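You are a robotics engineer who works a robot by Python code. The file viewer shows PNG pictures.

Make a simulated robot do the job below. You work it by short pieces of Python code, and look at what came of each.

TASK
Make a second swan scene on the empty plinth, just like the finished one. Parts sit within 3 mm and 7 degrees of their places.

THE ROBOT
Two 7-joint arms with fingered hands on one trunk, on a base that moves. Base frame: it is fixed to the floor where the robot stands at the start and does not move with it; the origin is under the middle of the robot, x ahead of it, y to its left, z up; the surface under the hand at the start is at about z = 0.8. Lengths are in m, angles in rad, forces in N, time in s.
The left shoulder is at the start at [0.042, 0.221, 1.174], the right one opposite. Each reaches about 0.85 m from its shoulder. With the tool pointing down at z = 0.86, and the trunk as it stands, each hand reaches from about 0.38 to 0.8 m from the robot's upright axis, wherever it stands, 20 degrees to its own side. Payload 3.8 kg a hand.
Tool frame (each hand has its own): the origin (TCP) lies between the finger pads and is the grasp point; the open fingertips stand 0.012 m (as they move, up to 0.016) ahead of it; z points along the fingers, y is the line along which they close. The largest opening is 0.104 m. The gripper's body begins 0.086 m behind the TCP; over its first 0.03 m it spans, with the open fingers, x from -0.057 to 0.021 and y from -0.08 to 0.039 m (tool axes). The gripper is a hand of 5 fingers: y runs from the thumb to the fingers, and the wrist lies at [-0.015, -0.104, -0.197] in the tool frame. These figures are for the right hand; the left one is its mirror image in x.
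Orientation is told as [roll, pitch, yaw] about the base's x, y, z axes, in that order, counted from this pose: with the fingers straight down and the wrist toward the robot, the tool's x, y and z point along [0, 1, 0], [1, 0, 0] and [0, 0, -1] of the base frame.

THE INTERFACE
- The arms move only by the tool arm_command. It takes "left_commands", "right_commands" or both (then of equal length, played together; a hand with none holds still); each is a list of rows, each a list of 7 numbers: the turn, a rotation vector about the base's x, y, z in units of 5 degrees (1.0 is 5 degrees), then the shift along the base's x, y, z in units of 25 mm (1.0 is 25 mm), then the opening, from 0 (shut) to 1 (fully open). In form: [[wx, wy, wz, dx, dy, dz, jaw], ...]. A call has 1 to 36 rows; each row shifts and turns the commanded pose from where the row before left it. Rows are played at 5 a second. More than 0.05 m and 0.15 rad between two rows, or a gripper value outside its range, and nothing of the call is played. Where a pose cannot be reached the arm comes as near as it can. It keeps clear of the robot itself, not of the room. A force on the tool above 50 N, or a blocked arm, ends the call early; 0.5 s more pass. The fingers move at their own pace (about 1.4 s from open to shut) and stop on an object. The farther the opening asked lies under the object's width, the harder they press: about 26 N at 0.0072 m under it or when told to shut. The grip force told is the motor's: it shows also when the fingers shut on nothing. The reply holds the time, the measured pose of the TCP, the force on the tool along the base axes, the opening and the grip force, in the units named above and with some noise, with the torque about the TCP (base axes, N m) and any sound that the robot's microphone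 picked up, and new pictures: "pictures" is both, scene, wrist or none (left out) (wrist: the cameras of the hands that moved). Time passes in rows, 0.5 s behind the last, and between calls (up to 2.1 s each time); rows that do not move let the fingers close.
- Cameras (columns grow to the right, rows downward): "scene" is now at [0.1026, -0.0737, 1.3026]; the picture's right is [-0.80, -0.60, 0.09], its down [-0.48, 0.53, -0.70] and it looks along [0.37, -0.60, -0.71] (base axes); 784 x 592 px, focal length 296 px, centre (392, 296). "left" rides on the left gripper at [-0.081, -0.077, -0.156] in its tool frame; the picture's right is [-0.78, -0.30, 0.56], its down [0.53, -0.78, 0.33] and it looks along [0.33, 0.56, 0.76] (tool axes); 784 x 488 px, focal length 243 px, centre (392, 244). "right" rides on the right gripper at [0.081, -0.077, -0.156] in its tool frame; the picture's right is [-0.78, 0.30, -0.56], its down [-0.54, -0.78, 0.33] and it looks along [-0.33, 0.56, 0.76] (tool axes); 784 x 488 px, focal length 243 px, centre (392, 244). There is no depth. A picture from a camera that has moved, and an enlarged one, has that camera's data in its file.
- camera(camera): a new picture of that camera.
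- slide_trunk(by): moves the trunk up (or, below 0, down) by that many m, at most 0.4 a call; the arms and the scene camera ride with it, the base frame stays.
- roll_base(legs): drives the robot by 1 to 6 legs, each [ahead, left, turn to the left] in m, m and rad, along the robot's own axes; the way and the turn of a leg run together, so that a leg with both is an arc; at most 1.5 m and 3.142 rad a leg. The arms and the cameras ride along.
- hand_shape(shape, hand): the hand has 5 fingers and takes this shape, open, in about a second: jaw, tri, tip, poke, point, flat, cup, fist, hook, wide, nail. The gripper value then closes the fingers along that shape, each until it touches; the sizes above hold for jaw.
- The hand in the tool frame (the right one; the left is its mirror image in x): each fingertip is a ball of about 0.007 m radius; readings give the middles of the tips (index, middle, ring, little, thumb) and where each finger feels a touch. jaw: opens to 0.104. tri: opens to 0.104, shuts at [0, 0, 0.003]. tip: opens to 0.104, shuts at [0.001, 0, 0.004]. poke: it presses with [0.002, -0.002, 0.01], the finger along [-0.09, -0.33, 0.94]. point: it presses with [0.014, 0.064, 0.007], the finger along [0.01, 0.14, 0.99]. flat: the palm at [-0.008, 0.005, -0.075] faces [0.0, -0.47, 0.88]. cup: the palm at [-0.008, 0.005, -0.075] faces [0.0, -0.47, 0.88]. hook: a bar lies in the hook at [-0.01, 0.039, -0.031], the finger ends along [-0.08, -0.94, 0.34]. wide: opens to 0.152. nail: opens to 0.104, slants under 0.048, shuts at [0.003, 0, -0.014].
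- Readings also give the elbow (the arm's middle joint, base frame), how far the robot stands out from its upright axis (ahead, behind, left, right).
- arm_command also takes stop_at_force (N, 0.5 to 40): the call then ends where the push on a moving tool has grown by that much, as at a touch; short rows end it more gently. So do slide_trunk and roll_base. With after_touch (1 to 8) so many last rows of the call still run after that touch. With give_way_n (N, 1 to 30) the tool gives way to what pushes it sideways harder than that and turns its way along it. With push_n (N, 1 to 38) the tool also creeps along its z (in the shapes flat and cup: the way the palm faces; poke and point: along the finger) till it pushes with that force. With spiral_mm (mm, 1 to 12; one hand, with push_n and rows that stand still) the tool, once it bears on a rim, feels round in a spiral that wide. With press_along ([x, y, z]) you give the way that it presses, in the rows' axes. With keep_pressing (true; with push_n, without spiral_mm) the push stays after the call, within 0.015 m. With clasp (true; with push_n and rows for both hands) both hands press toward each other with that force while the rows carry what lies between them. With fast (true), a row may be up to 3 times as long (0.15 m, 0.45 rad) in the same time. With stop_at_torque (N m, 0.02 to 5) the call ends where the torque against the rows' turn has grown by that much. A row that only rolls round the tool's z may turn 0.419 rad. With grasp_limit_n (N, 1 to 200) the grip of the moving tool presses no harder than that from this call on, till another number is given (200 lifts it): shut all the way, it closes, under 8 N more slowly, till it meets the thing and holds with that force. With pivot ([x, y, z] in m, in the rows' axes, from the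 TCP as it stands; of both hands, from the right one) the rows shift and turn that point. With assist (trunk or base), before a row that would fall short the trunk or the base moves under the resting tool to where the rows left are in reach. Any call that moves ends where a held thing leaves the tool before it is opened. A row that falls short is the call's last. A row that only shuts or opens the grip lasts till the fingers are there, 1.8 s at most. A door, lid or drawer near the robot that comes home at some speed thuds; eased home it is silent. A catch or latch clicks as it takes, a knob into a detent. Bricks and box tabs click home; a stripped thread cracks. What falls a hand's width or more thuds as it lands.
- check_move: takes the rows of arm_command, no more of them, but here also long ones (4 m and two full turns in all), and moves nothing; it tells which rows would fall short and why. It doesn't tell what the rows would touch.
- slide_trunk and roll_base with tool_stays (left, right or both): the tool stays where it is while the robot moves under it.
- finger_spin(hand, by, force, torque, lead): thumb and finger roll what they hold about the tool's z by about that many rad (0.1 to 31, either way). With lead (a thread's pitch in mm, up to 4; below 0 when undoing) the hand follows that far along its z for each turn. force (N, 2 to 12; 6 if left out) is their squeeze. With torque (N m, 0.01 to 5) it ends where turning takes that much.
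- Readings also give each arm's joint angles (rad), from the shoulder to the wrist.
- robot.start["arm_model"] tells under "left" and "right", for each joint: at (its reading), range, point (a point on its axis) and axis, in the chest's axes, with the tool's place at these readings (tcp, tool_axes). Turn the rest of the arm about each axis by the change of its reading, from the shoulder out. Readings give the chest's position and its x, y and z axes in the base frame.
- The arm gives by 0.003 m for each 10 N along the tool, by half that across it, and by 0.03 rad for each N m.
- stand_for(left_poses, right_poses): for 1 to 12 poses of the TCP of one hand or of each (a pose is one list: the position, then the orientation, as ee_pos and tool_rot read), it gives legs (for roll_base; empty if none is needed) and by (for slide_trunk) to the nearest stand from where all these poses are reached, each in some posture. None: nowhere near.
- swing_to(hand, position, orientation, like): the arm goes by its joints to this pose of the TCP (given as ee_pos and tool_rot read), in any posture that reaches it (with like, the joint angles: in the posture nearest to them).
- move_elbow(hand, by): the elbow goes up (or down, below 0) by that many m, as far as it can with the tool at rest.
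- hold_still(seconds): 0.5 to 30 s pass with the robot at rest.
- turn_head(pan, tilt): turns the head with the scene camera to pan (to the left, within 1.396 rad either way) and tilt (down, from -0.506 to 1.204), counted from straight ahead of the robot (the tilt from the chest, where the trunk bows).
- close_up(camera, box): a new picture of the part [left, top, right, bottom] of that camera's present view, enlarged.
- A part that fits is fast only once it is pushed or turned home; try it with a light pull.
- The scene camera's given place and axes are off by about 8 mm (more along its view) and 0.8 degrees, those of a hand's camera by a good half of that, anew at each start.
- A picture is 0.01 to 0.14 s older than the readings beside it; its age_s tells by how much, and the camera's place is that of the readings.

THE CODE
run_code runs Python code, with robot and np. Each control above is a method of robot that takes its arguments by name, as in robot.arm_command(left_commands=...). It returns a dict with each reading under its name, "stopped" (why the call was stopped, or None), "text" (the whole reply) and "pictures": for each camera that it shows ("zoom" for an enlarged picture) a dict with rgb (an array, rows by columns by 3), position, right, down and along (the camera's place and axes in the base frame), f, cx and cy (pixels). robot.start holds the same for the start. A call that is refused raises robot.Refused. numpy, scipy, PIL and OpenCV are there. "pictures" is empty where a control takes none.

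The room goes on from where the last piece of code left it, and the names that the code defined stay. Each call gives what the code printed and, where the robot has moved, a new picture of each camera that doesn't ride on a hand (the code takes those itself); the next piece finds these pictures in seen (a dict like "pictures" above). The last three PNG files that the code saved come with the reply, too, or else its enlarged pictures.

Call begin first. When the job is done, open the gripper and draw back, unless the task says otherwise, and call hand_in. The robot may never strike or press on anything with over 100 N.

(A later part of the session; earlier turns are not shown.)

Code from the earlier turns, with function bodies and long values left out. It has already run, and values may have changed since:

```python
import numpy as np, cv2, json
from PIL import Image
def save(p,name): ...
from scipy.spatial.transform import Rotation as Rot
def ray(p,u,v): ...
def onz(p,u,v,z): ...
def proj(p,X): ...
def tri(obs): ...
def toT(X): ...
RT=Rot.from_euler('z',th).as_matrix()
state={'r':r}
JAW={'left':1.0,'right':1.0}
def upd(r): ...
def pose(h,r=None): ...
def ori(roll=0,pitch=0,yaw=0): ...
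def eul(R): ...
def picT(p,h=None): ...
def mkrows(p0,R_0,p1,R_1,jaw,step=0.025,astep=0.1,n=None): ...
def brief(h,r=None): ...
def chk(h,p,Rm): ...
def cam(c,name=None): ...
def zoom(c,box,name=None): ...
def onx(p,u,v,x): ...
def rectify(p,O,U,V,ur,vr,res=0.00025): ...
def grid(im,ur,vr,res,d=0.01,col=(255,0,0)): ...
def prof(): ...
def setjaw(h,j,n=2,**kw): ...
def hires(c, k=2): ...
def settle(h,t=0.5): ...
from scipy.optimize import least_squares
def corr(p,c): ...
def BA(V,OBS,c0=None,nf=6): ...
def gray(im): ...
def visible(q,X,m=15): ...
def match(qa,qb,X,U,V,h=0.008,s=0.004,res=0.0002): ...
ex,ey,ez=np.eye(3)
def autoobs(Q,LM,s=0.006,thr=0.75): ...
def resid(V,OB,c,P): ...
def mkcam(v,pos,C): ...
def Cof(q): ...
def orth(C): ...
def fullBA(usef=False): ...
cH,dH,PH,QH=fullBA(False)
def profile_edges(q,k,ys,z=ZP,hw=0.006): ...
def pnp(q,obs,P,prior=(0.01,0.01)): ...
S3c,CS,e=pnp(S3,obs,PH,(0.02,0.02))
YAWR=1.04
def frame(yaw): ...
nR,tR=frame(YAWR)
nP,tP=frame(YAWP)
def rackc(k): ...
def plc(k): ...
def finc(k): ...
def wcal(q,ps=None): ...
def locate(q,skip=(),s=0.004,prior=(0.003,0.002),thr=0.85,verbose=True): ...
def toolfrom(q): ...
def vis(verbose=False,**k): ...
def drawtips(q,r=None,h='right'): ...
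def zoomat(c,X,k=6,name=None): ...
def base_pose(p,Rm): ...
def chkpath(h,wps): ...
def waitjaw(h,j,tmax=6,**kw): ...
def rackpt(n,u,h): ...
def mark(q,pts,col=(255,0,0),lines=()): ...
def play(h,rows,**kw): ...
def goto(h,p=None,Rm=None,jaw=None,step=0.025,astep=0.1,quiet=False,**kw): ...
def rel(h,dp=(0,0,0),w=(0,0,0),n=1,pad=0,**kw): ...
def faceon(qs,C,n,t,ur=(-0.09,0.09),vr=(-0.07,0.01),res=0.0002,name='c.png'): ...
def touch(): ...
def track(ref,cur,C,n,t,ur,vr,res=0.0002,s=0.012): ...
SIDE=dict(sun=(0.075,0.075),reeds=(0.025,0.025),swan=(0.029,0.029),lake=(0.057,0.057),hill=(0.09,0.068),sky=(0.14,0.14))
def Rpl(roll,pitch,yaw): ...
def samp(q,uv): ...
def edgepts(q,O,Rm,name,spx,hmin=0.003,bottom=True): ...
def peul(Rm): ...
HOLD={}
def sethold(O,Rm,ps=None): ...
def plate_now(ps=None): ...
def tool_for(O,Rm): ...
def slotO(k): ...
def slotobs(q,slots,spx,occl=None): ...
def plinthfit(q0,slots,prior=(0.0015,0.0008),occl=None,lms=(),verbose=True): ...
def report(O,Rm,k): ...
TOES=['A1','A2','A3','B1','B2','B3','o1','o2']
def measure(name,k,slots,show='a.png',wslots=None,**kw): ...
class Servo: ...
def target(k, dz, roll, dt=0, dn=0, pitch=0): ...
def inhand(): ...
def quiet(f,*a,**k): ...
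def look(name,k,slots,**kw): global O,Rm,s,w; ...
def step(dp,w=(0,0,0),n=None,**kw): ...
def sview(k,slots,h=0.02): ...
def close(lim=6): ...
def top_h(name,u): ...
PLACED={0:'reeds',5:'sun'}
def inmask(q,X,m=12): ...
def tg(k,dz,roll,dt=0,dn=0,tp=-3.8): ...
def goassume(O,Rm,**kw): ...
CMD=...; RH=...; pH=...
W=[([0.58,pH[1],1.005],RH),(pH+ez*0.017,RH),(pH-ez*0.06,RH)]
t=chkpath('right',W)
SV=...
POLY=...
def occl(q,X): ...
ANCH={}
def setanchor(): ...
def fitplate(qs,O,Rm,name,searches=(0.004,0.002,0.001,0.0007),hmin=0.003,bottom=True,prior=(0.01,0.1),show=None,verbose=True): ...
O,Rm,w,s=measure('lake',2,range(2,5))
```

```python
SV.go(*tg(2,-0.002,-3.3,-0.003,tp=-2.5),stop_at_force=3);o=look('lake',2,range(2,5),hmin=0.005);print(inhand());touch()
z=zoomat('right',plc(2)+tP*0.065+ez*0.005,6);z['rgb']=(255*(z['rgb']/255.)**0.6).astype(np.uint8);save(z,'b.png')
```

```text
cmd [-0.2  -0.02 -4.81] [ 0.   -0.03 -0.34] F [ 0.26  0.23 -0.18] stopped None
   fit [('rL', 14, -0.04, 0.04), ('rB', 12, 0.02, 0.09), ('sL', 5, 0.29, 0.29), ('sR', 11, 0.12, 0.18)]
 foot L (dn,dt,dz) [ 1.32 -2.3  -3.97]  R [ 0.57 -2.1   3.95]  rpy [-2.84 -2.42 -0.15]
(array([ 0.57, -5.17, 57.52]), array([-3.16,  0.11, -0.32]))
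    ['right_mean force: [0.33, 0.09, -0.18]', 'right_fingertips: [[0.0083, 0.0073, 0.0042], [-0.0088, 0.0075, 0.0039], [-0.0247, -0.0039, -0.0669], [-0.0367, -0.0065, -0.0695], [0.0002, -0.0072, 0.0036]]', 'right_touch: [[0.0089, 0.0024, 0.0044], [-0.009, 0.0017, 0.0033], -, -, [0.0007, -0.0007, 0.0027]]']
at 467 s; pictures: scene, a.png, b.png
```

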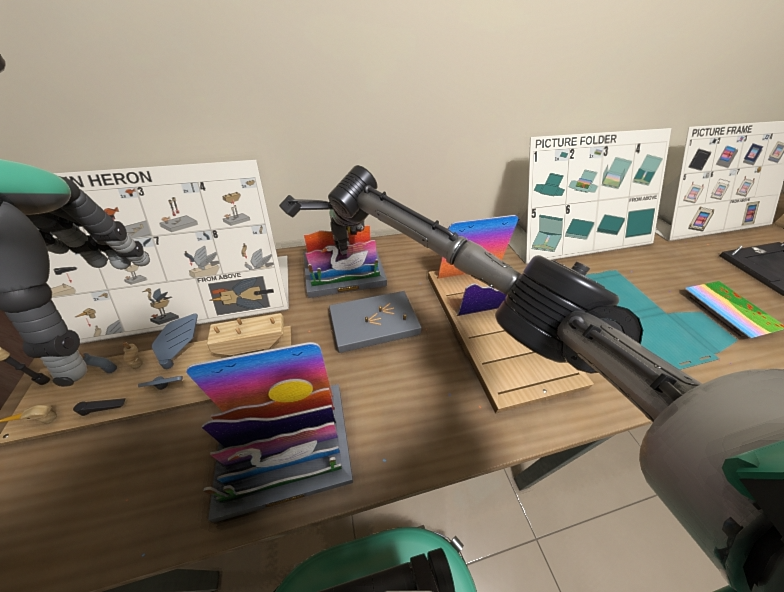

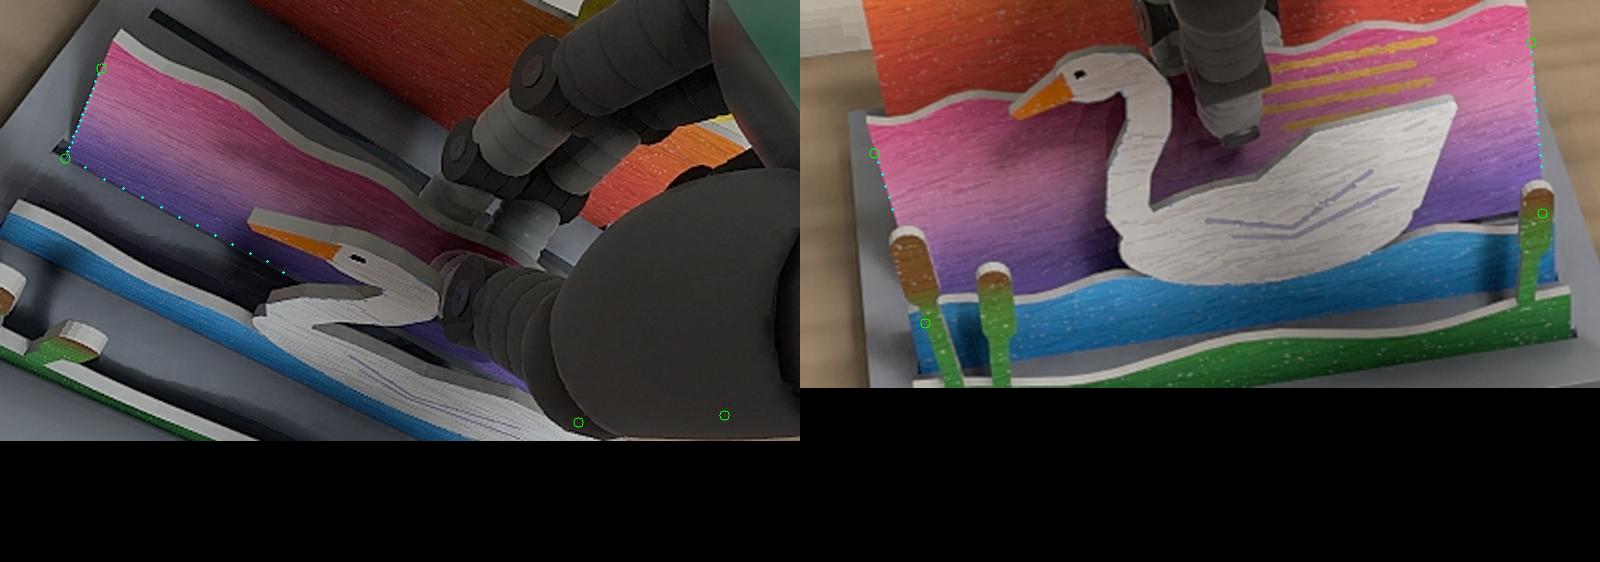

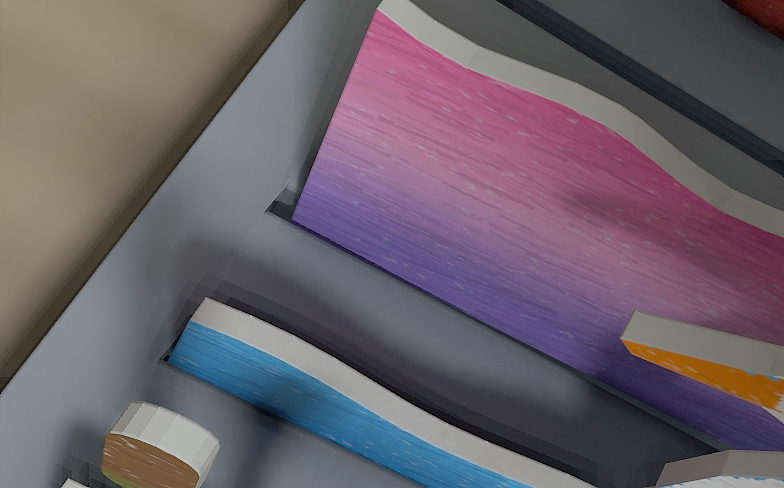

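```python
step((0,2.6,-1.5),(0.2,0,0),stop_at_force=3)
z=zoomat('right',plc(2)+tP*0.065+ez*0.005,6);z['rgb']=(255*(z['rgb']/255.)**0.6).astype(np.uint8);save(z,'b.png')
step((0,-3.0,-5.5),(3.0,0,0),n=9,stop_at_force=3);brief('right');touch()
o=[sview(2,range(3,5),0.03)]
faceon(o,plc(2),nP,tP,vr=(-0.09,0.01));
z=zoomat('right',plc(2)+ez*0.03,2.2);z['rgb']=(255*(z['rgb']/255.)**0.7).astype(np.uint8);save(z,'a.png')
```

```text
step [ 0.   2.6 -1.5] (0.2, 0, 0) F [ 0.12  0.   -0.34] stopped None
step [ 0.  -3.  -5.5] (3.0, 0, 0) F [ 0.19  0.21 -0.15] stopped None
right p [ 0.6953 -0.0676  0.8729] rpy [ 3.21 -2.81  1.32] F [0.4 0.6 0. ] Tq [-0.04 -0.02  0.  ] gap 0.0002 grip 5.9 stopped: None
    ['right_mean force: [0.26, 0.11, -0.15]', 'right_fingertips: [[0.0083, 0.0073, 0.0042], [-0.0088, 0.0075, 0.0039], [-0.0247, -0.0039, -0.0669], [-0.0367, -0.0065, -0.0695], [0.0002, -0.0072, 0.0036]]', 'right_touch: [[0.0098, 0.0016, 0.0037], [-0.0098, 0.0006, 0.0031], -, -, [0.0, -0.0015, 0.0022]]']
at 470 s; pictures: scene, b.png, c.png, a.png
```

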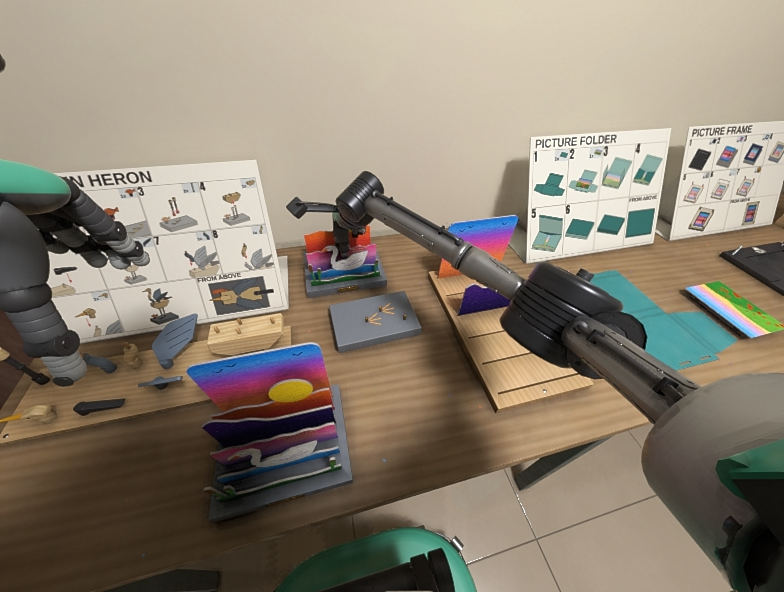

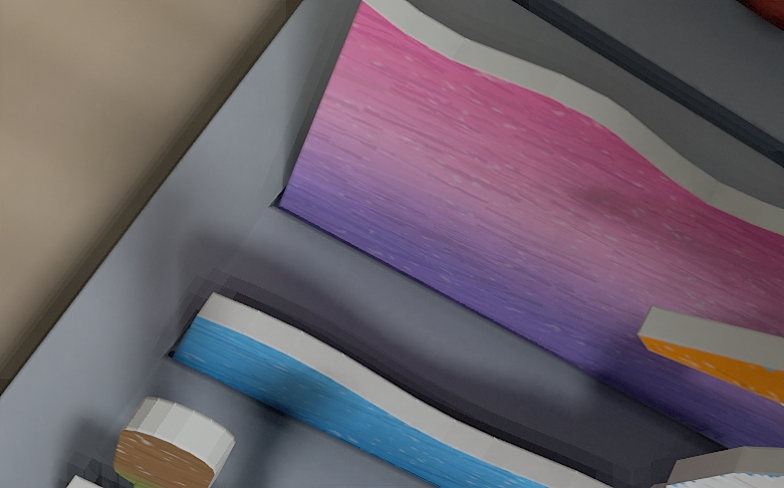

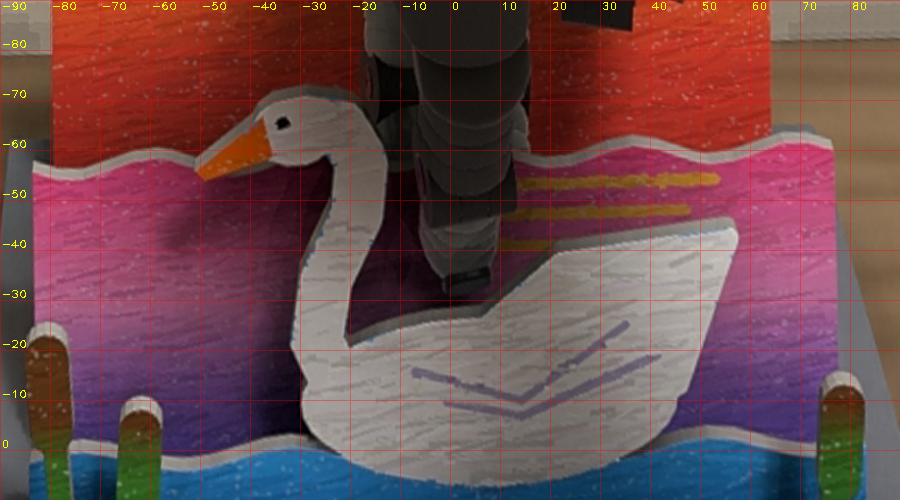

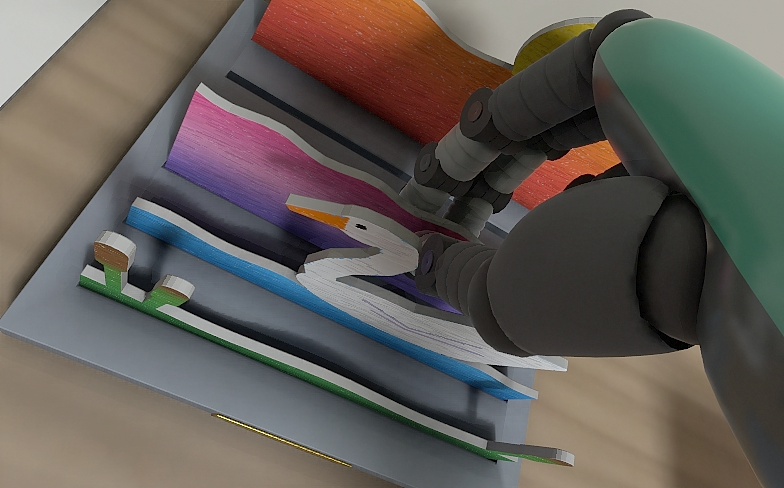

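```python
step((0,-1.0,-2.5),(1.0,0,0),n=6,stop_at_force=2.5);brief('right');touch()
o=[sview(2,range(3,5),0.03)]
faceon(o,plc(2),nP,tP,vr=(-0.09,0.01));
z=zoomat('right',plc(2)+ez*0.03,2.2);z['rgb']=(255*(z['rgb']/255.)**0.7).astype(np.uint8);save(z,'a.png')
```

```text
step [ 0.  -1.  -2.5] (1.0, 0, 0) F [-0.7   0.06 -0.6 ] stopped None
right p [ 0.6943 -0.0665  0.8716] rpy [ 4.41 -2.58  1.2 ] F [-0.2  0.1  0.4] Tq [0.   0.01 0.  ] gap 0.0002 grip 6.4 stopped: None
    ['right_mean force: [-0.6, 0.36, -0.6]', 'right_fingertips: [[0.0083, 0.0073, 0.0042], [-0.0088, 0.0075, 0.0039], [-0.0247, -0.0039, -0.0669], [-0.0367, -0.0065, -0.0695], [0.0002, -0.0072, 0.0036]]', 'right_touch: [[0.0092, 0.0023, 0.0039], [-0.0094, 0.0024, 0.0026], -, -, [-0.0006, -0.0014, 0.0033]]']
at 472 s; pictures: scene, c.png, a.png
```

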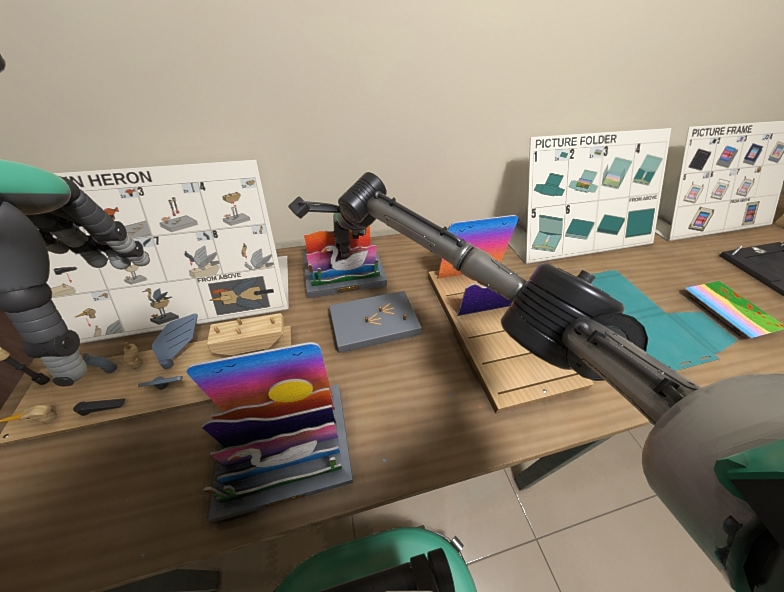

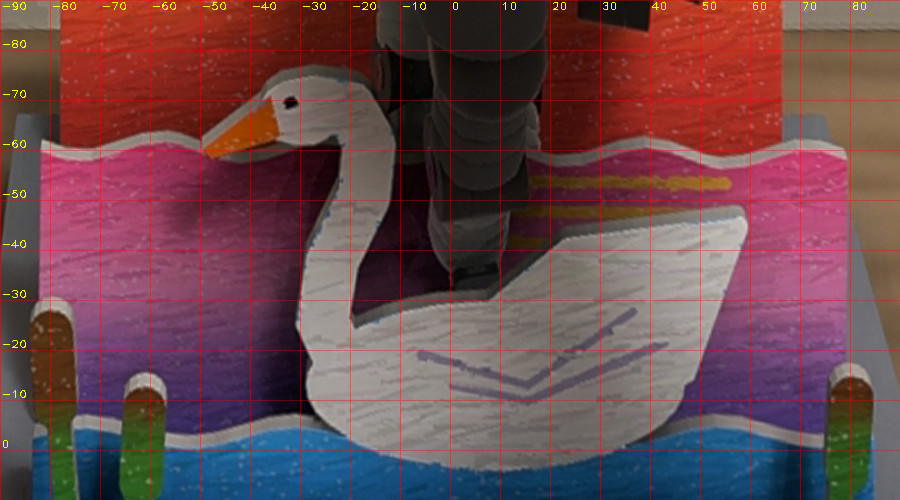

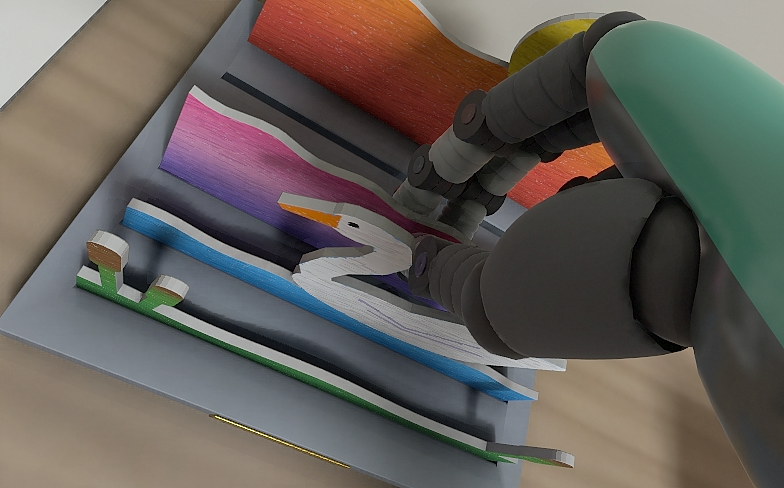

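```python
c0=plc(0);c5=plc(5)
SLM={}
SLM['fl']=(c0-nP*0.0185+tP*0.092,ex,ey);SLM['fr']=(c0-nP*0.0185-tP*0.092,ex,ey)
SLM['nl']=(c0-nP*0.019+tP*0.022-ez*0.011,tP,ez);SLM['nr']=(c0-nP*0.019-tP*0.022-ez*0.011,tP,ez)
SLM['br']=(c5+nP*0.0185-tP*0.092,ex,ey)
for n in TOES:SLM[n]=(PH[n],ex,ey)
SLM['hbl']=(onz(QH[2],433,549,0.8256),ex,ey);SLM['hbr']=(onz(QH[2],697,659,0.8256),ex,ey)
SLM['card']=(np.array([0.6028,0.0714,0.8078]),ey,np.array([0.5,0,0.866]))
def sloc(q0,verbose=True):
    obs={};P={}
    for n,(X,U,V) in SLM.items():
        if not inmask(q0,X,20):continue
        Y,sc=match(S3c,q0,X,U,V,h=0.007,s=0.005,res=0.0002)
        if Y is not None and sc>0.85:obs[n]=proj(q0,Y);P[n]=X
    q,c,e=pnp(q0,obs,P,(0.002,0.002))
    if verbose:print(' sloc',list(obs),'c',np.round(c*1000,2),'err px',np.round(np.median(np.abs(e)),2),np.round(np.abs(e).max(),2))
    return q
def sview(k,slots=None,h=0.02,verbose=False): return sloc(zoomat('scene',plc(2)+[-0.03,0,h],4.5),verbose)
o=[sview(2,verbose=True)]
faceon(o,plc(2),nP,tP,vr=(-0.09,0.01));save(o[0],'a.png')
```

```text
sloc ['fl', 'fr', 'nl', 'nr', 'br', 'A1', 'A2', 'A3', 'B1', 'B2', 'B3', 'o2', 'hbl', 'card'] c [-0.37  0.16  0.16  0.02 -0.25  0.01] err px 0.08 0.79
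at 472 s; pictures: c.png, a.png
```

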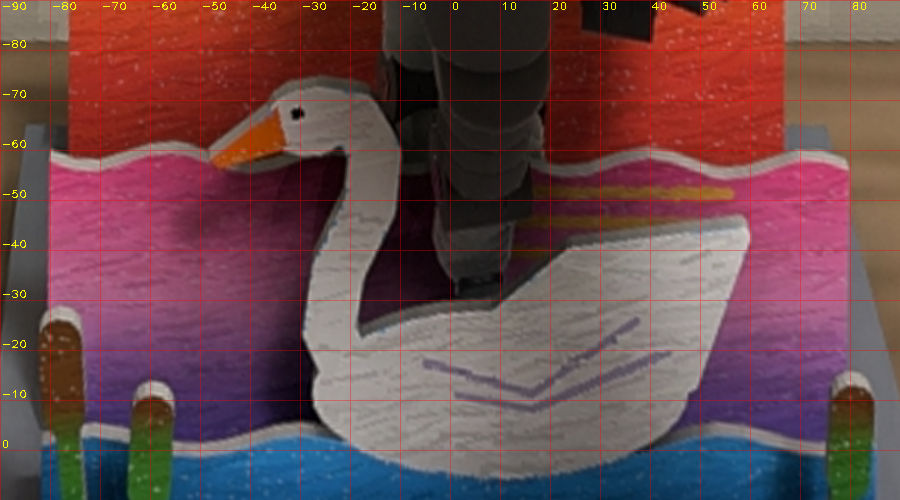

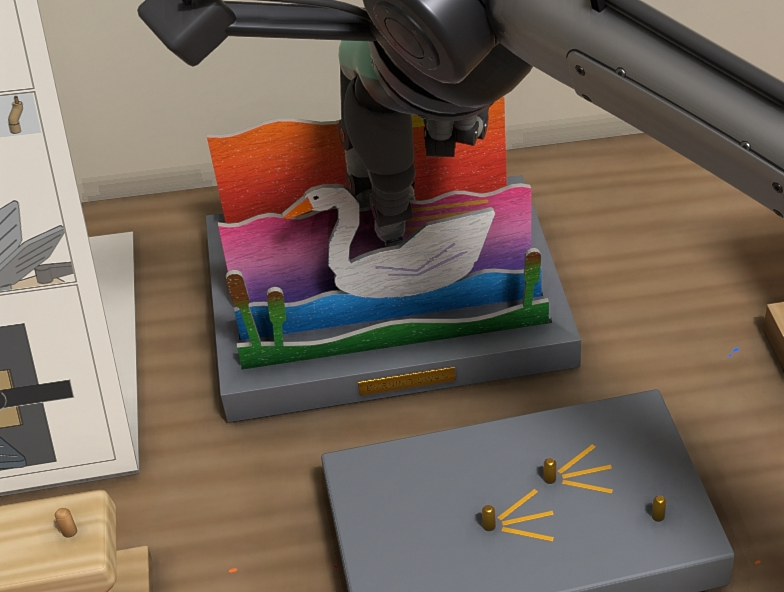

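```python
step((0.3,0.3,-2.0),(-0.3,0,0),n=5,stop_at_force=2);brief('right');touch()
waitjaw('right',0.06);touch()
o=[sview(2)]
rel('right',(0.001,0,0.02),n=10,stop_at_force=2.5);rel('right',(0.002,0,0.07),n=8);brief('right')
PLACED[2]='lake'
o.append(sview(2))
faceon(o,plc(2),nP,tP,vr=(-0.08,0.01));
z=zoomat('right',plc(2)+ez*0.03,2.2);z['rgb']=(255*(z['rgb']/255.)**0.7).astype(np.uint8);save(z,'a.png')
```

```text
step [ 0.3  0.3 -2. ] (-0.3, 0, 0) F [ 0.08 -0.01  0.03] stopped None
right p [ 0.6944 -0.0663  0.8684] rpy [ 4.41 -2.58  1.2 ] F [-1.1 -0.7 -0.4] Tq [0.   0.   0.03] gap 0.0002 grip 5.5 stopped: None
    ['right_mean force: [0.07, -0.04, 0.03]', 'right_fingertips: [[0.0083, 0.0073, 0.0042], [-0.0088, 0.0075, 0.0039], [-0.0247, -0.0039, -0.0669], [-0.0367, -0.0065, -0.0695], [0.0002, -0.0072, 0.0036]]', 'right_touch: [[0.0089, 0.0026, 0.0031], [-0.0088, 0.0008, 0.0038], -, -, [0.0008, -0.0011, 0.0031]]']
gap 0.0055 grip 0.0 tips [[9.1, 10.0, 4.0], [-9.5, 10.5, 4.0], [-25.3, -7.3, -56.4], [-36.4, -7.9, -62.4], [0.1, -10.7, 3.0]]
    ['right_mean force: [-0.34, -0.03, -0.09]', 'right_fingertips: [[0.0091, 0.01, 0.004], [-0.0095, 0.0105, 0.004], [-0.0253, -0.0073, -0.0564], [-0.0364, -0.0079, -0.0624], [0.0001, -0.0107, 0.003]]']
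right p [ 0.6977 -0.0674  0.9584] rpy [ 4.35 -2.69  1.03] F [ 0.6  0.4 -0.4] Tq [-0.01  0.   -0.01] gap 0.0055 grip 0.1 stopped: None
at 481 s; pictures: scene, c.png, a.png
```

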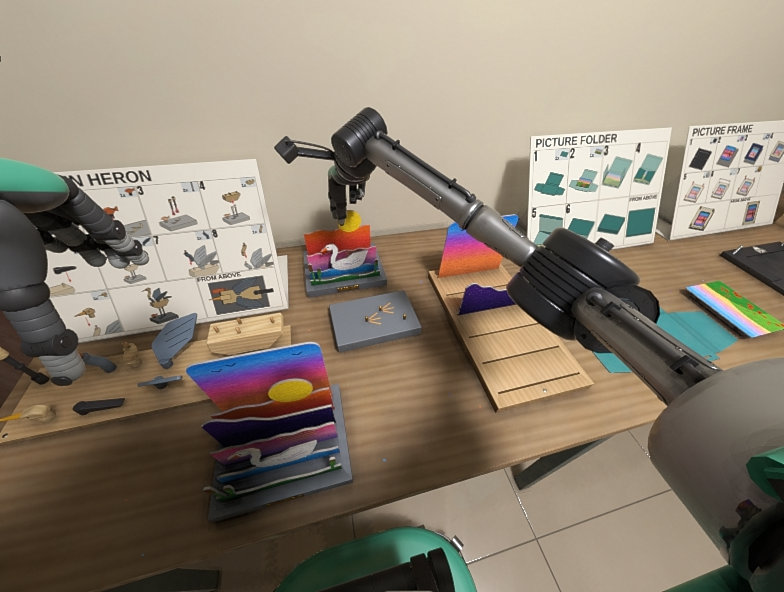

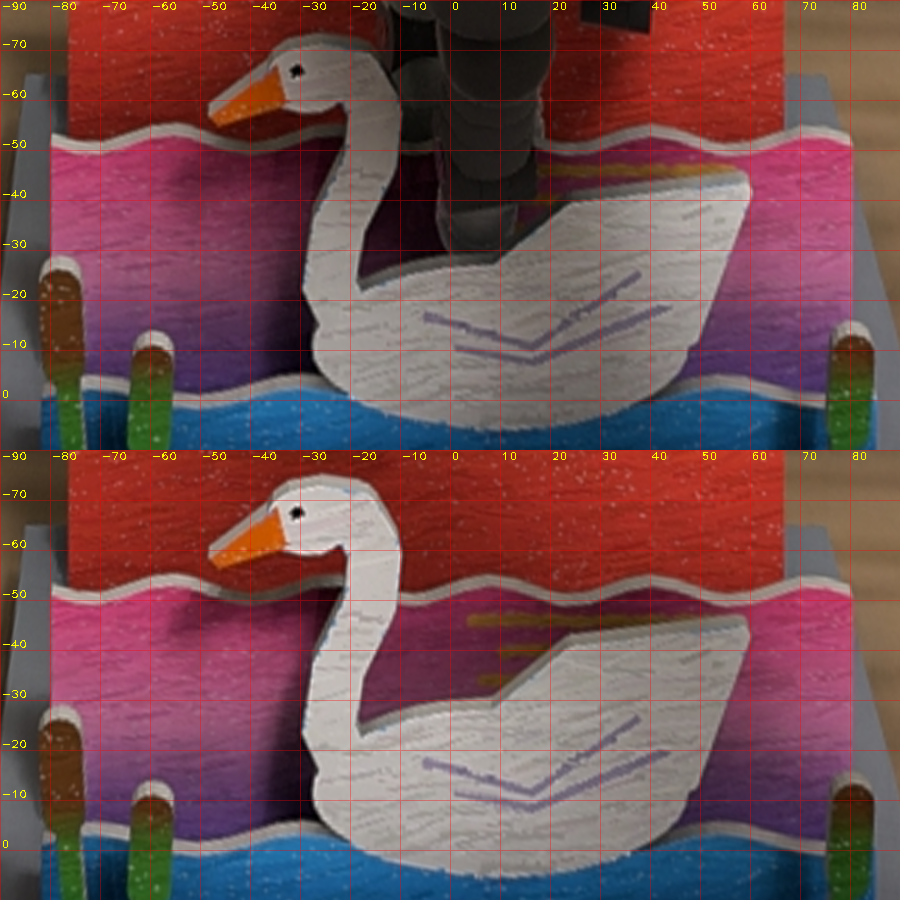

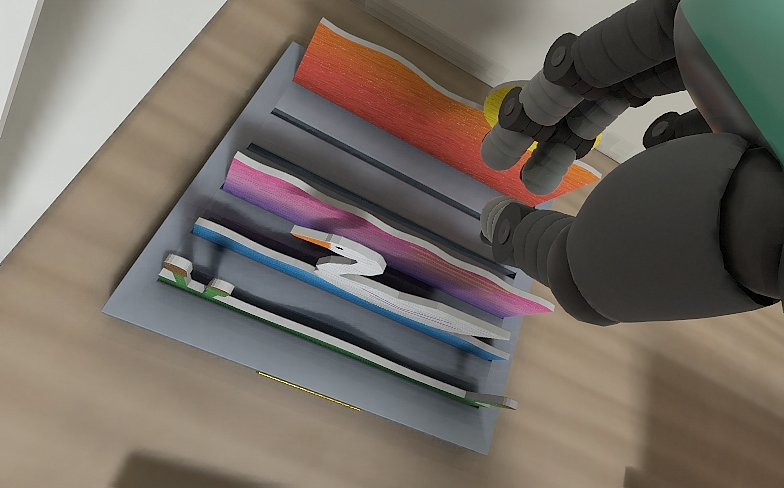

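```python
ANCH.clear()
PIN=np.array([0.0,-0.0006,0.0033])
Rg=ori(0,-3.3,YAWR-1.0)
G=rackpt('hill',-0.035,0.060);Tg=G-Rg@PIN;print(Tg)
W=[([0.66,-0.09,1.0],Rg),([0.52,-0.18,1.0],Rg),([Tg[0],Tg[1],0.97],Rg),(Tg+ez*0.035,Rg)]
t=chkpath('right',W+[(Tg,Rg)]);print(t)
JAW['right']=0.15
if t.startswith('every'):
    for i,(p,Rt) in enumerate(W):
        r=goto('right',p,Rt,step=0.02 if i<3 else 0.008,**({'stop_at_force':3} if i==3 else {}))
        if r['stopped']:break
print('elbow',RT.T@np.array(r['right_elbow']))
w=zoomat('right',G,2.2);s=zoomat('scene',G+ez*0.0,6)
faceon([s,w],rackc(3),nR,tR,vr=(-0.1,0.01))
w['rgb']=drawtips(w);Image.fromarray(mark(w,[G-nR*0.0015])).save('a.png')
```

```text
[ 0.4987 -0.3246  0.8829]
every row is in reach
right p [ 0.66   -0.0891  0.9998] rpy [ 0.17 -3.44  0.17] F [0.7 0.1 0. ] Tq [-0.01 -0.    0.01] gap 0.0147 grip 0.0 stopped: None
right p [ 0.5197 -0.1793  1.0003] rpy [ 0.17 -3.5   0.17] F [ 0.3 -0.2  0.1] Tq [-0.   -0.02  0.  ] gap 0.0147 grip 0.1 stopped: None
right p [ 0.4976 -0.3257  0.9695] rpy [ 0.17 -3.5   0.11] F [ 0.1 -0.3 -0.8] Tq [0.01 0.02 0.01] gap 0.0147 grip 0.0 stopped: None
right p [ 0.4979 -0.3246  0.9171] rpy [ 0.17 -3.38  0.23] F [-0.3 -0.4  0. ] Tq [0.   0.01 0.  ] gap 0.0147 grip 0.0 stopped: None
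elbow [ 0.0997 -0.5068  1.1278]
at 489 s; pictures: scene, c.png, a.png
```

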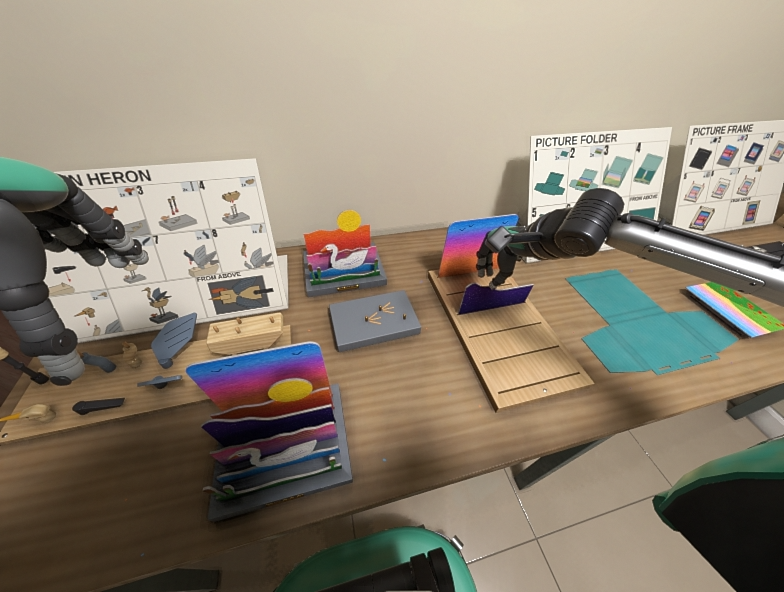

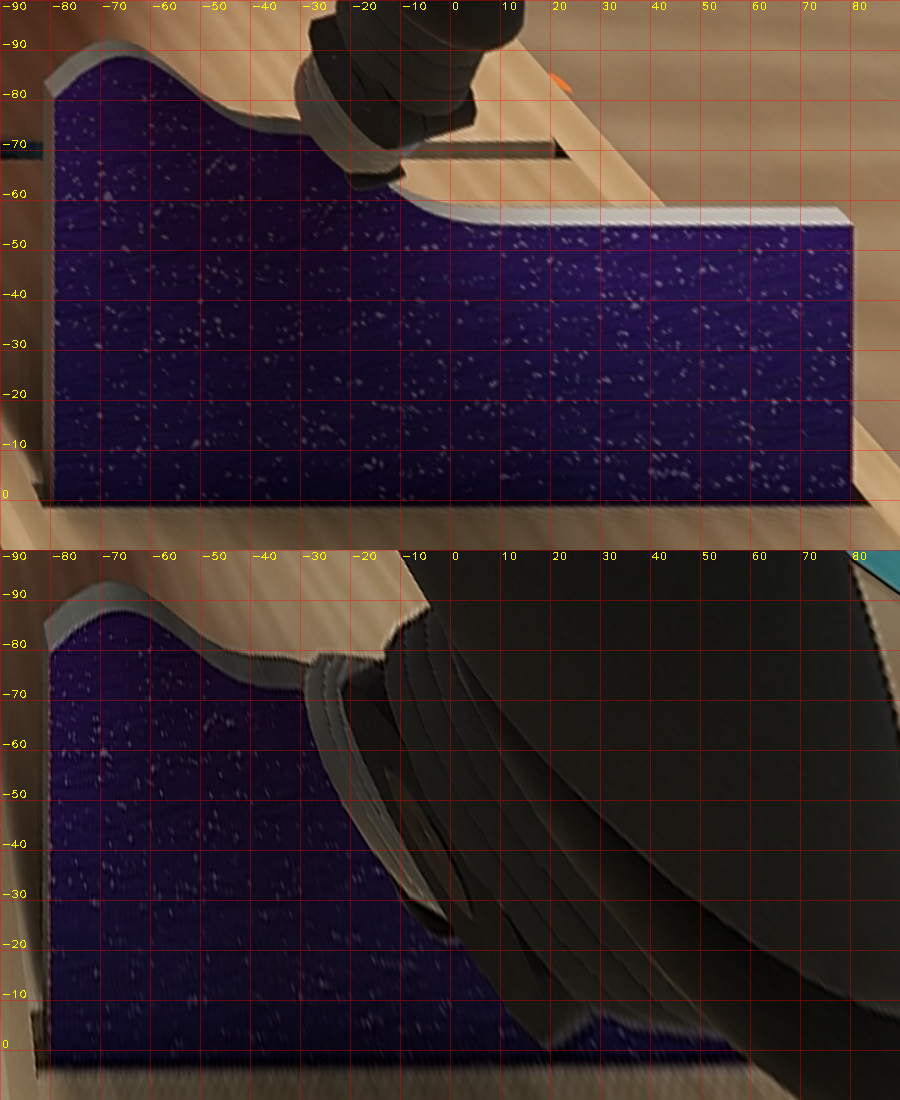

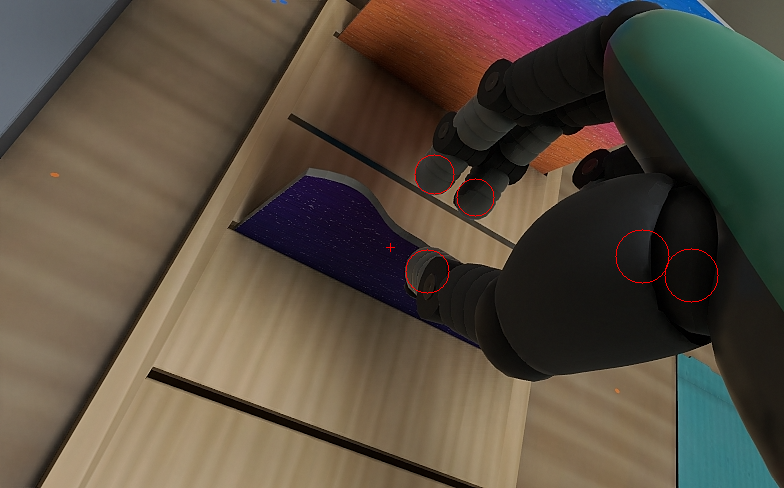

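```python
goto('right',Tg,Rg,step=0.005,stop_at_force=3);touch()
close(8)
o=[zoomat('scene',rackpt('hill',0,0.05),6)]
rel('right',(0,0,0.006),n=6,pad=3);brief('right');touch()
o.append(zoomat('scene',rackpt('hill',0,0.05),6))
faceon(o,rackc(3),nR,tR,vr=(-0.105,0.01),res=0.00025);
```

```text
right p [ 0.4983 -0.3248  0.8819] rpy [-0.23 -3.09  0.23] F [-0.5 -0.6 -0.3] Tq [ 0.    0.   -0.01] gap 0.0147 grip 0.1 stopped: None
    ['right_fingertips: [[0.0086, 0.0148, 0.0044], [-0.0088, 0.0149, 0.0034], [-0.0253, -0.0073, -0.0564], [-0.0364, -0.0079, -0.0624], [-0.0001, -0.0164, 0.0034]]']
right p [ 0.4985 -0.3247  0.8822] rpy [-0.34 -3.15  0.23] F [ 1.3 -0.1  0.9] Tq [-0.01 -0.02  0.01] gap 0.0015 grip 8.4 stopped: None
    ['right_mean force: [0.1, -0.06, -0.03]', 'right_fingertips: [[0.0078, 0.006, 0.0039], [-0.0091, 0.0066, 0.0038], [-0.0244, -0.0057, -0.065], [-0.0371, -0.0062, -0.0702], [0.0007, -0.0078, 0.0017]]', 'right_touch: [[0.0085, 0.0008, 0.0031], [-0.0084, 0.0008, 0.0044], -, -, [-0.0005, -0.0022, 0.0036]]']
right p [ 0.4993 -0.3257  0.8889] rpy [-0.34 -3.15  0.23] F [ 1.  -0.6 -0.8] Tq [ 0.02 -0.04  0.  ] gap 0.0005 grip 8.0 stopped: None
    ['right_mean force: [0.1, -0.07, -0.18]', 'right_fingertips: [[0.0094, 0.0054, 0.0042], [-0.0091, 0.0066, 0.0038], [-0.0256, -0.0038, -0.0658], [-0.0371, -0.0062, -0.0702], [0.0007, -0.0078, 0.0017]]', 'right_touch: [[0.0086, 0.0006, 0.0037], [-0.0094, 0.001, 0.0032], -, -, [0.0005, -0.0014, 0.0028]]']
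at 498 s; pictures: scene, c.png
```

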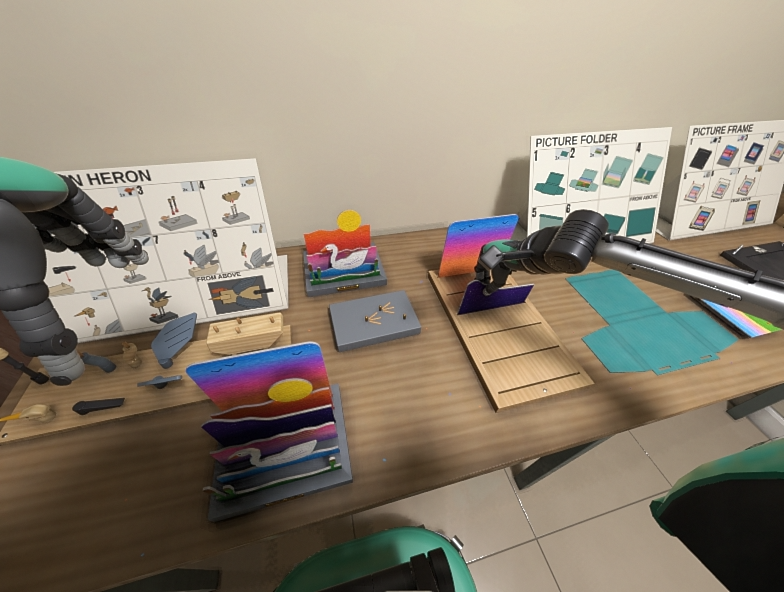

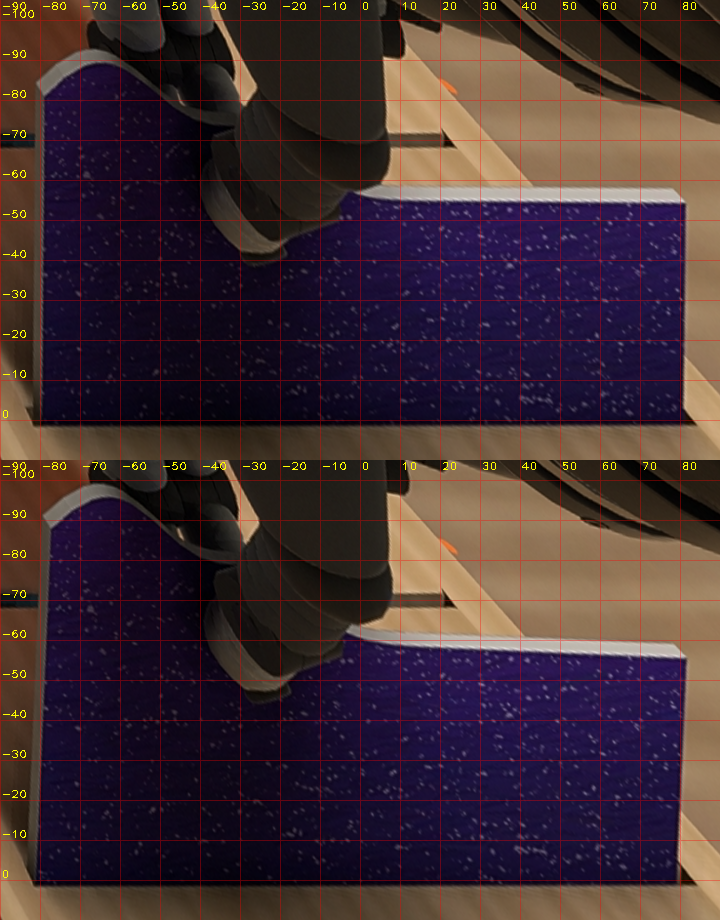

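```python
rel('right',(0,0,0.006),(-2.3,0,0),n=7,pad=1);rel('right',(0,0,0.024),n=14,pad=3);brief('right');touch()
O=rackc(3)-nR*0.0015+ez*0.018;Rm=Rpl(0,0,YAWR)
s=zoomat('scene',O+ez*0.04,6);w=zoomat('right',O+ez*0.035,2.2)
O,Rm=fitplate([w,s],O,Rm,'hill',show='a.png',searches=(0.008,0.005,0.003,0.002,0.001,0.0007));print(O,peul(Rm));sethold(O,Rm);print(inhand())
settle('right',4)
s=zoomat('scene',O+ez*0.04,6);w=zoomat('right',O+ez*0.035,2.2)
O,Rm=fitplate([w,s],O,Rm,'hill',show='a.png',searches=(0.005,0.003,0.002,0.001,0.0007));print(O,peul(Rm));sethold(O,Rm);print(inhand())
```

```text
right p [ 0.4983 -0.3245  0.9193] rpy [-2.18 -3.27  0.29] F [ 0.1 -0.4  0.2] Tq [ 0.04  0.03 -0.02] gap 0.0003 grip 8.1 stopped: None
    ['right_mean force: [-0.25, -0.23, -0.08]', 'right_fingertips: [[0.0086, 0.0068, 0.0035], [-0.0079, 0.0064, 0.0044], [-0.0256, -0.0038, -0.0658], [-0.0371, -0.0062, -0.0702], [0.0006, -0.0065, 0.0014]]', 'right_touch: [[0.009, 0.0024, 0.0036], [-0.0083, 0.0008, 0.0044], -, -, [-0.0004, -0.0019, 0.0029]]']
fit [('rL', 14, 0.06, 0.08), ('rB', 16, -0.03, 0.04), ('sL', 14, -0.68, 0.68), ('sR', 14, -0.02, 0.03), ('sB', 31, 0.0, 0.01)]
[ 0.4936 -0.3585  0.8393] [ 1.1645  2.1768 -1.0158]
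(array([-30.93,  -9.34,  80.81]), array([ 3.28,  5.49, -1.1 ]))
fit [('rL', 14, 0.14, 0.16), ('rB', 16, -0.03, 0.07), ('sL', 14, -0.59, 0.59), ('sR', 14, -0.02, 0.03), ('sB', 31, 0.0, 0.02)]
[ 0.4915 -0.3586  0.8399] [ 0.9554  3.5238 -1.3657]
(array([-31.1 , -11.46,  80.06]), array([ 3.05,  6.85, -1.4 ]))
at 507 s; pictures: scene, a.png
```

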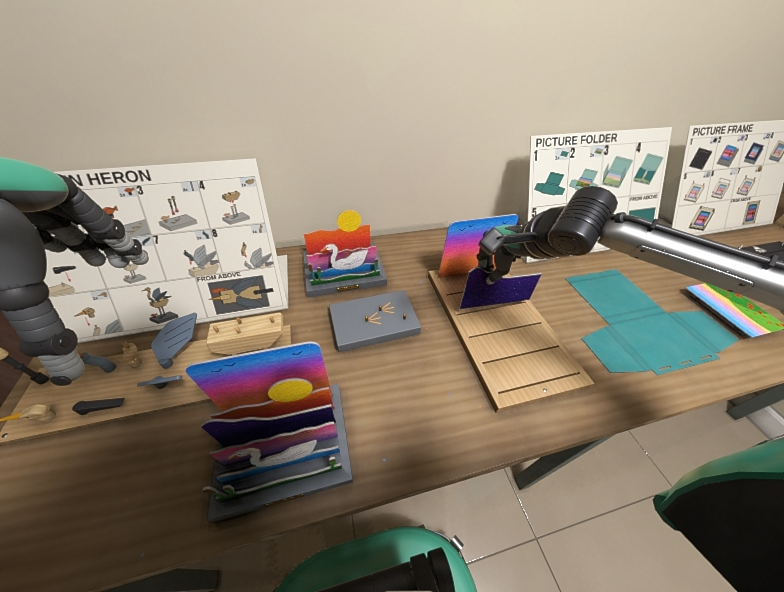

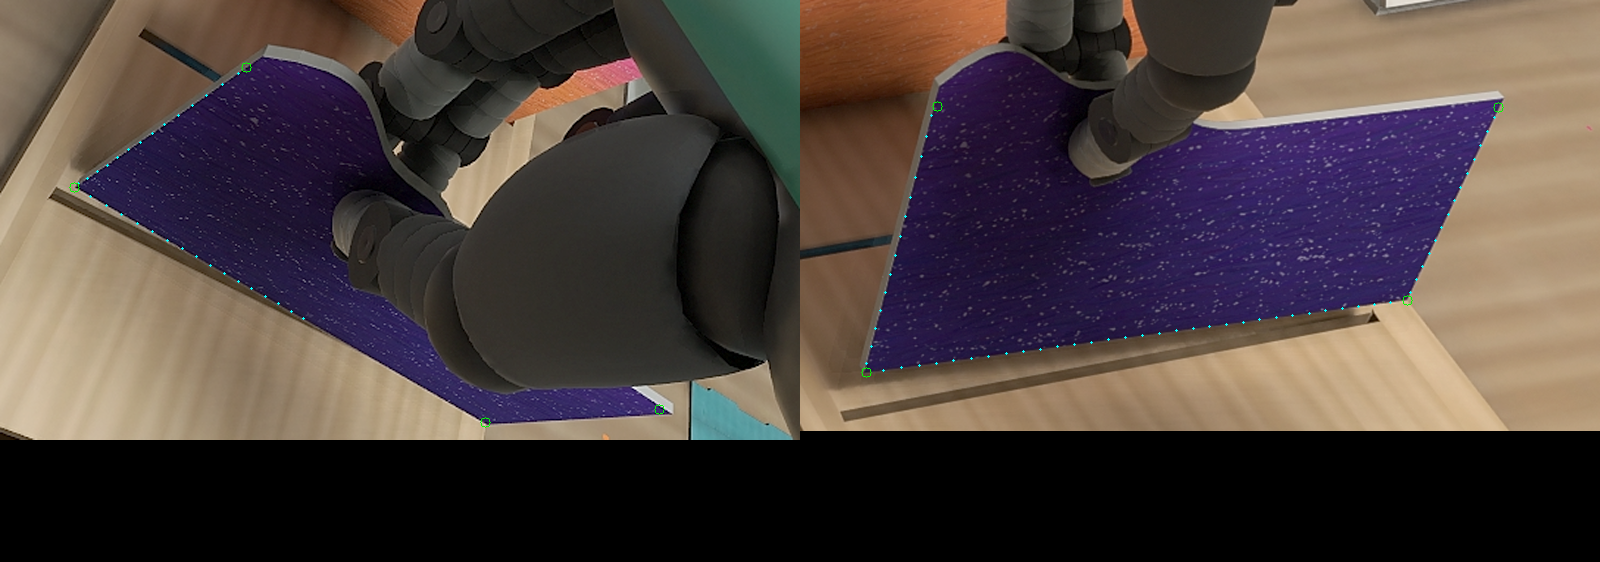

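```python
def measure(name,k,slots,show='a.png',wslots=None,**kw):
    O,Rm=plate_now()
    w=plinthfit(zoomat('right',O+[-0.01,0.02,0.015],2.0),slots,prior=(0.001,0.0006))
    s=sloc(zoomat('scene',plc(2)+[-0.02,0,0.035],4.2))
    O,Rm=fitplate([w,s],O,Rm,name,show=show,**kw)
    report(O,Rm,k);return O,Rm,w,s
def look(name,k,slots,**kw):
    global O,Rm,w,s
    O,Rm,w,s=measure(name,k,slots,**kw);SV.see(w,O,Rm);return quiet(report,O,Rm,k)
p,Rt=CMD['right']
pH,RH=tool_for(*target(3,0.045,-3.0,-0.003,pitch=1.0));print(pH,eul(RH))
W=[([0.495,-0.32,0.97],Rt),([0.50,-0.12,1.0],RH),([0.58,pH[1],1.025],RH),([pH[0],pH[1],1.025],RH),(pH,RH)]
t=chkpath('right',W+[(pH-ez*0.06,RH)]);print(t)
if t.startswith('every'):
    for i,(p,Rt) in enumerate(W):
        r=goto('right',p,Rt,step=0.012 if i<4 else 0.006,**({'stop_at_force':3} if i==4 else {}))
        if r['stopped']:break
    touch();print('elbow',RT.T@np.array(r['right_elbow']))
    SV=Servo();look('hill',3,range(3,5),searches=(0.006,0.004,0.002,0.001,0.0007));print(inhand())
```

```text
[ 0.7159 -0.0254  0.9475] [-6.2228 -5.6581  3.2233]
every row is in reach
right p [ 0.4937 -0.3194  0.9679] rpy [-2.18 -3.27  0.29] F [ 0.9 -0.  -0.4] Tq [-0.   -0.01  0.01] gap 0.0014 grip 8.1 stopped: None
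right p [ 0.5    -0.1194  1.0023] rpy [-6.07 -5.39  3.27] F [-0.4 -0.4 -0.2] Tq [-0.01  0.02 -0.01] gap 0.0014 grip 7.8 stopped: None
right p [ 0.5793 -0.0278  1.0247] rpy [-6.36 -5.56  3.32] F [ 0.3 -0.5 -0.7] Tq [0.04 0.02 0.01] gap 0.0013 grip 8.0 stopped: None
right p [ 0.7175 -0.0248  1.0261] rpy [-6.36 -5.56  3.32] F [0.2 0.2 0.3] Tq [ 0.03 -0.01 -0.01] gap 0.0013 grip 7.5 stopped: None
right p [ 0.7158 -0.027   0.9477] rpy [-6.42 -5.5   3.15] F [0.1 0.2 0.1] Tq [-0.04  0.04  0.  ] gap 0.0013 grip 8.3 stopped: None
    ['right_fingertips: [[0.0086, 0.0068, 0.0035], [-0.0079, 0.0064, 0.0044], [-0.0256, -0.0038, -0.0658], [-0.0371, -0.0062, -0.0702], [-0.0006, -0.0071, 0.0019]]', 'right_touch: [[0.0091, 0.0026, 0.0034], [-0.0083, 0.0012, 0.0031], -, -, [-0.0003, -0.0022, 0.0034]]']
elbow [ 0.3311 -0.22    1.0953]
 loc right lines 12 ends 3 lms 0 c [ 0.24 -0.21  0.4  -1.1  -0.4   0.3 ] med mm 0.022
 sloc ['fl', 'fr', 'nl', 'nr', 'A1', 'A2', 'A3', 'B1', 'B2', 'B3', 'hbl', 'hbr', 'card'] c [ 0.08 -0.3   0.12  0.4   0.06 -0.21] err px 0.1 0.53
fit [('rL', 14, -0.21, 0.21), ('rB', 16, -0.02, 0.04), ('sL', 14, 0.0, 0.02), ('sR', 14, 0.08, 0.08), ('sB', 22, 0.0, 0.04)]
 foot L (dn,dt,dz) [ 0.14 -3.79 44.65]  R [-3.39 -3.53 52.96]  rpy [-2.98  1.49 -1.34]
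(array([-30.77, -12.95,  79.77]), array([ 3.12,  7.33, -2.61]))
at 522 s; pictures: scene, a.png
```

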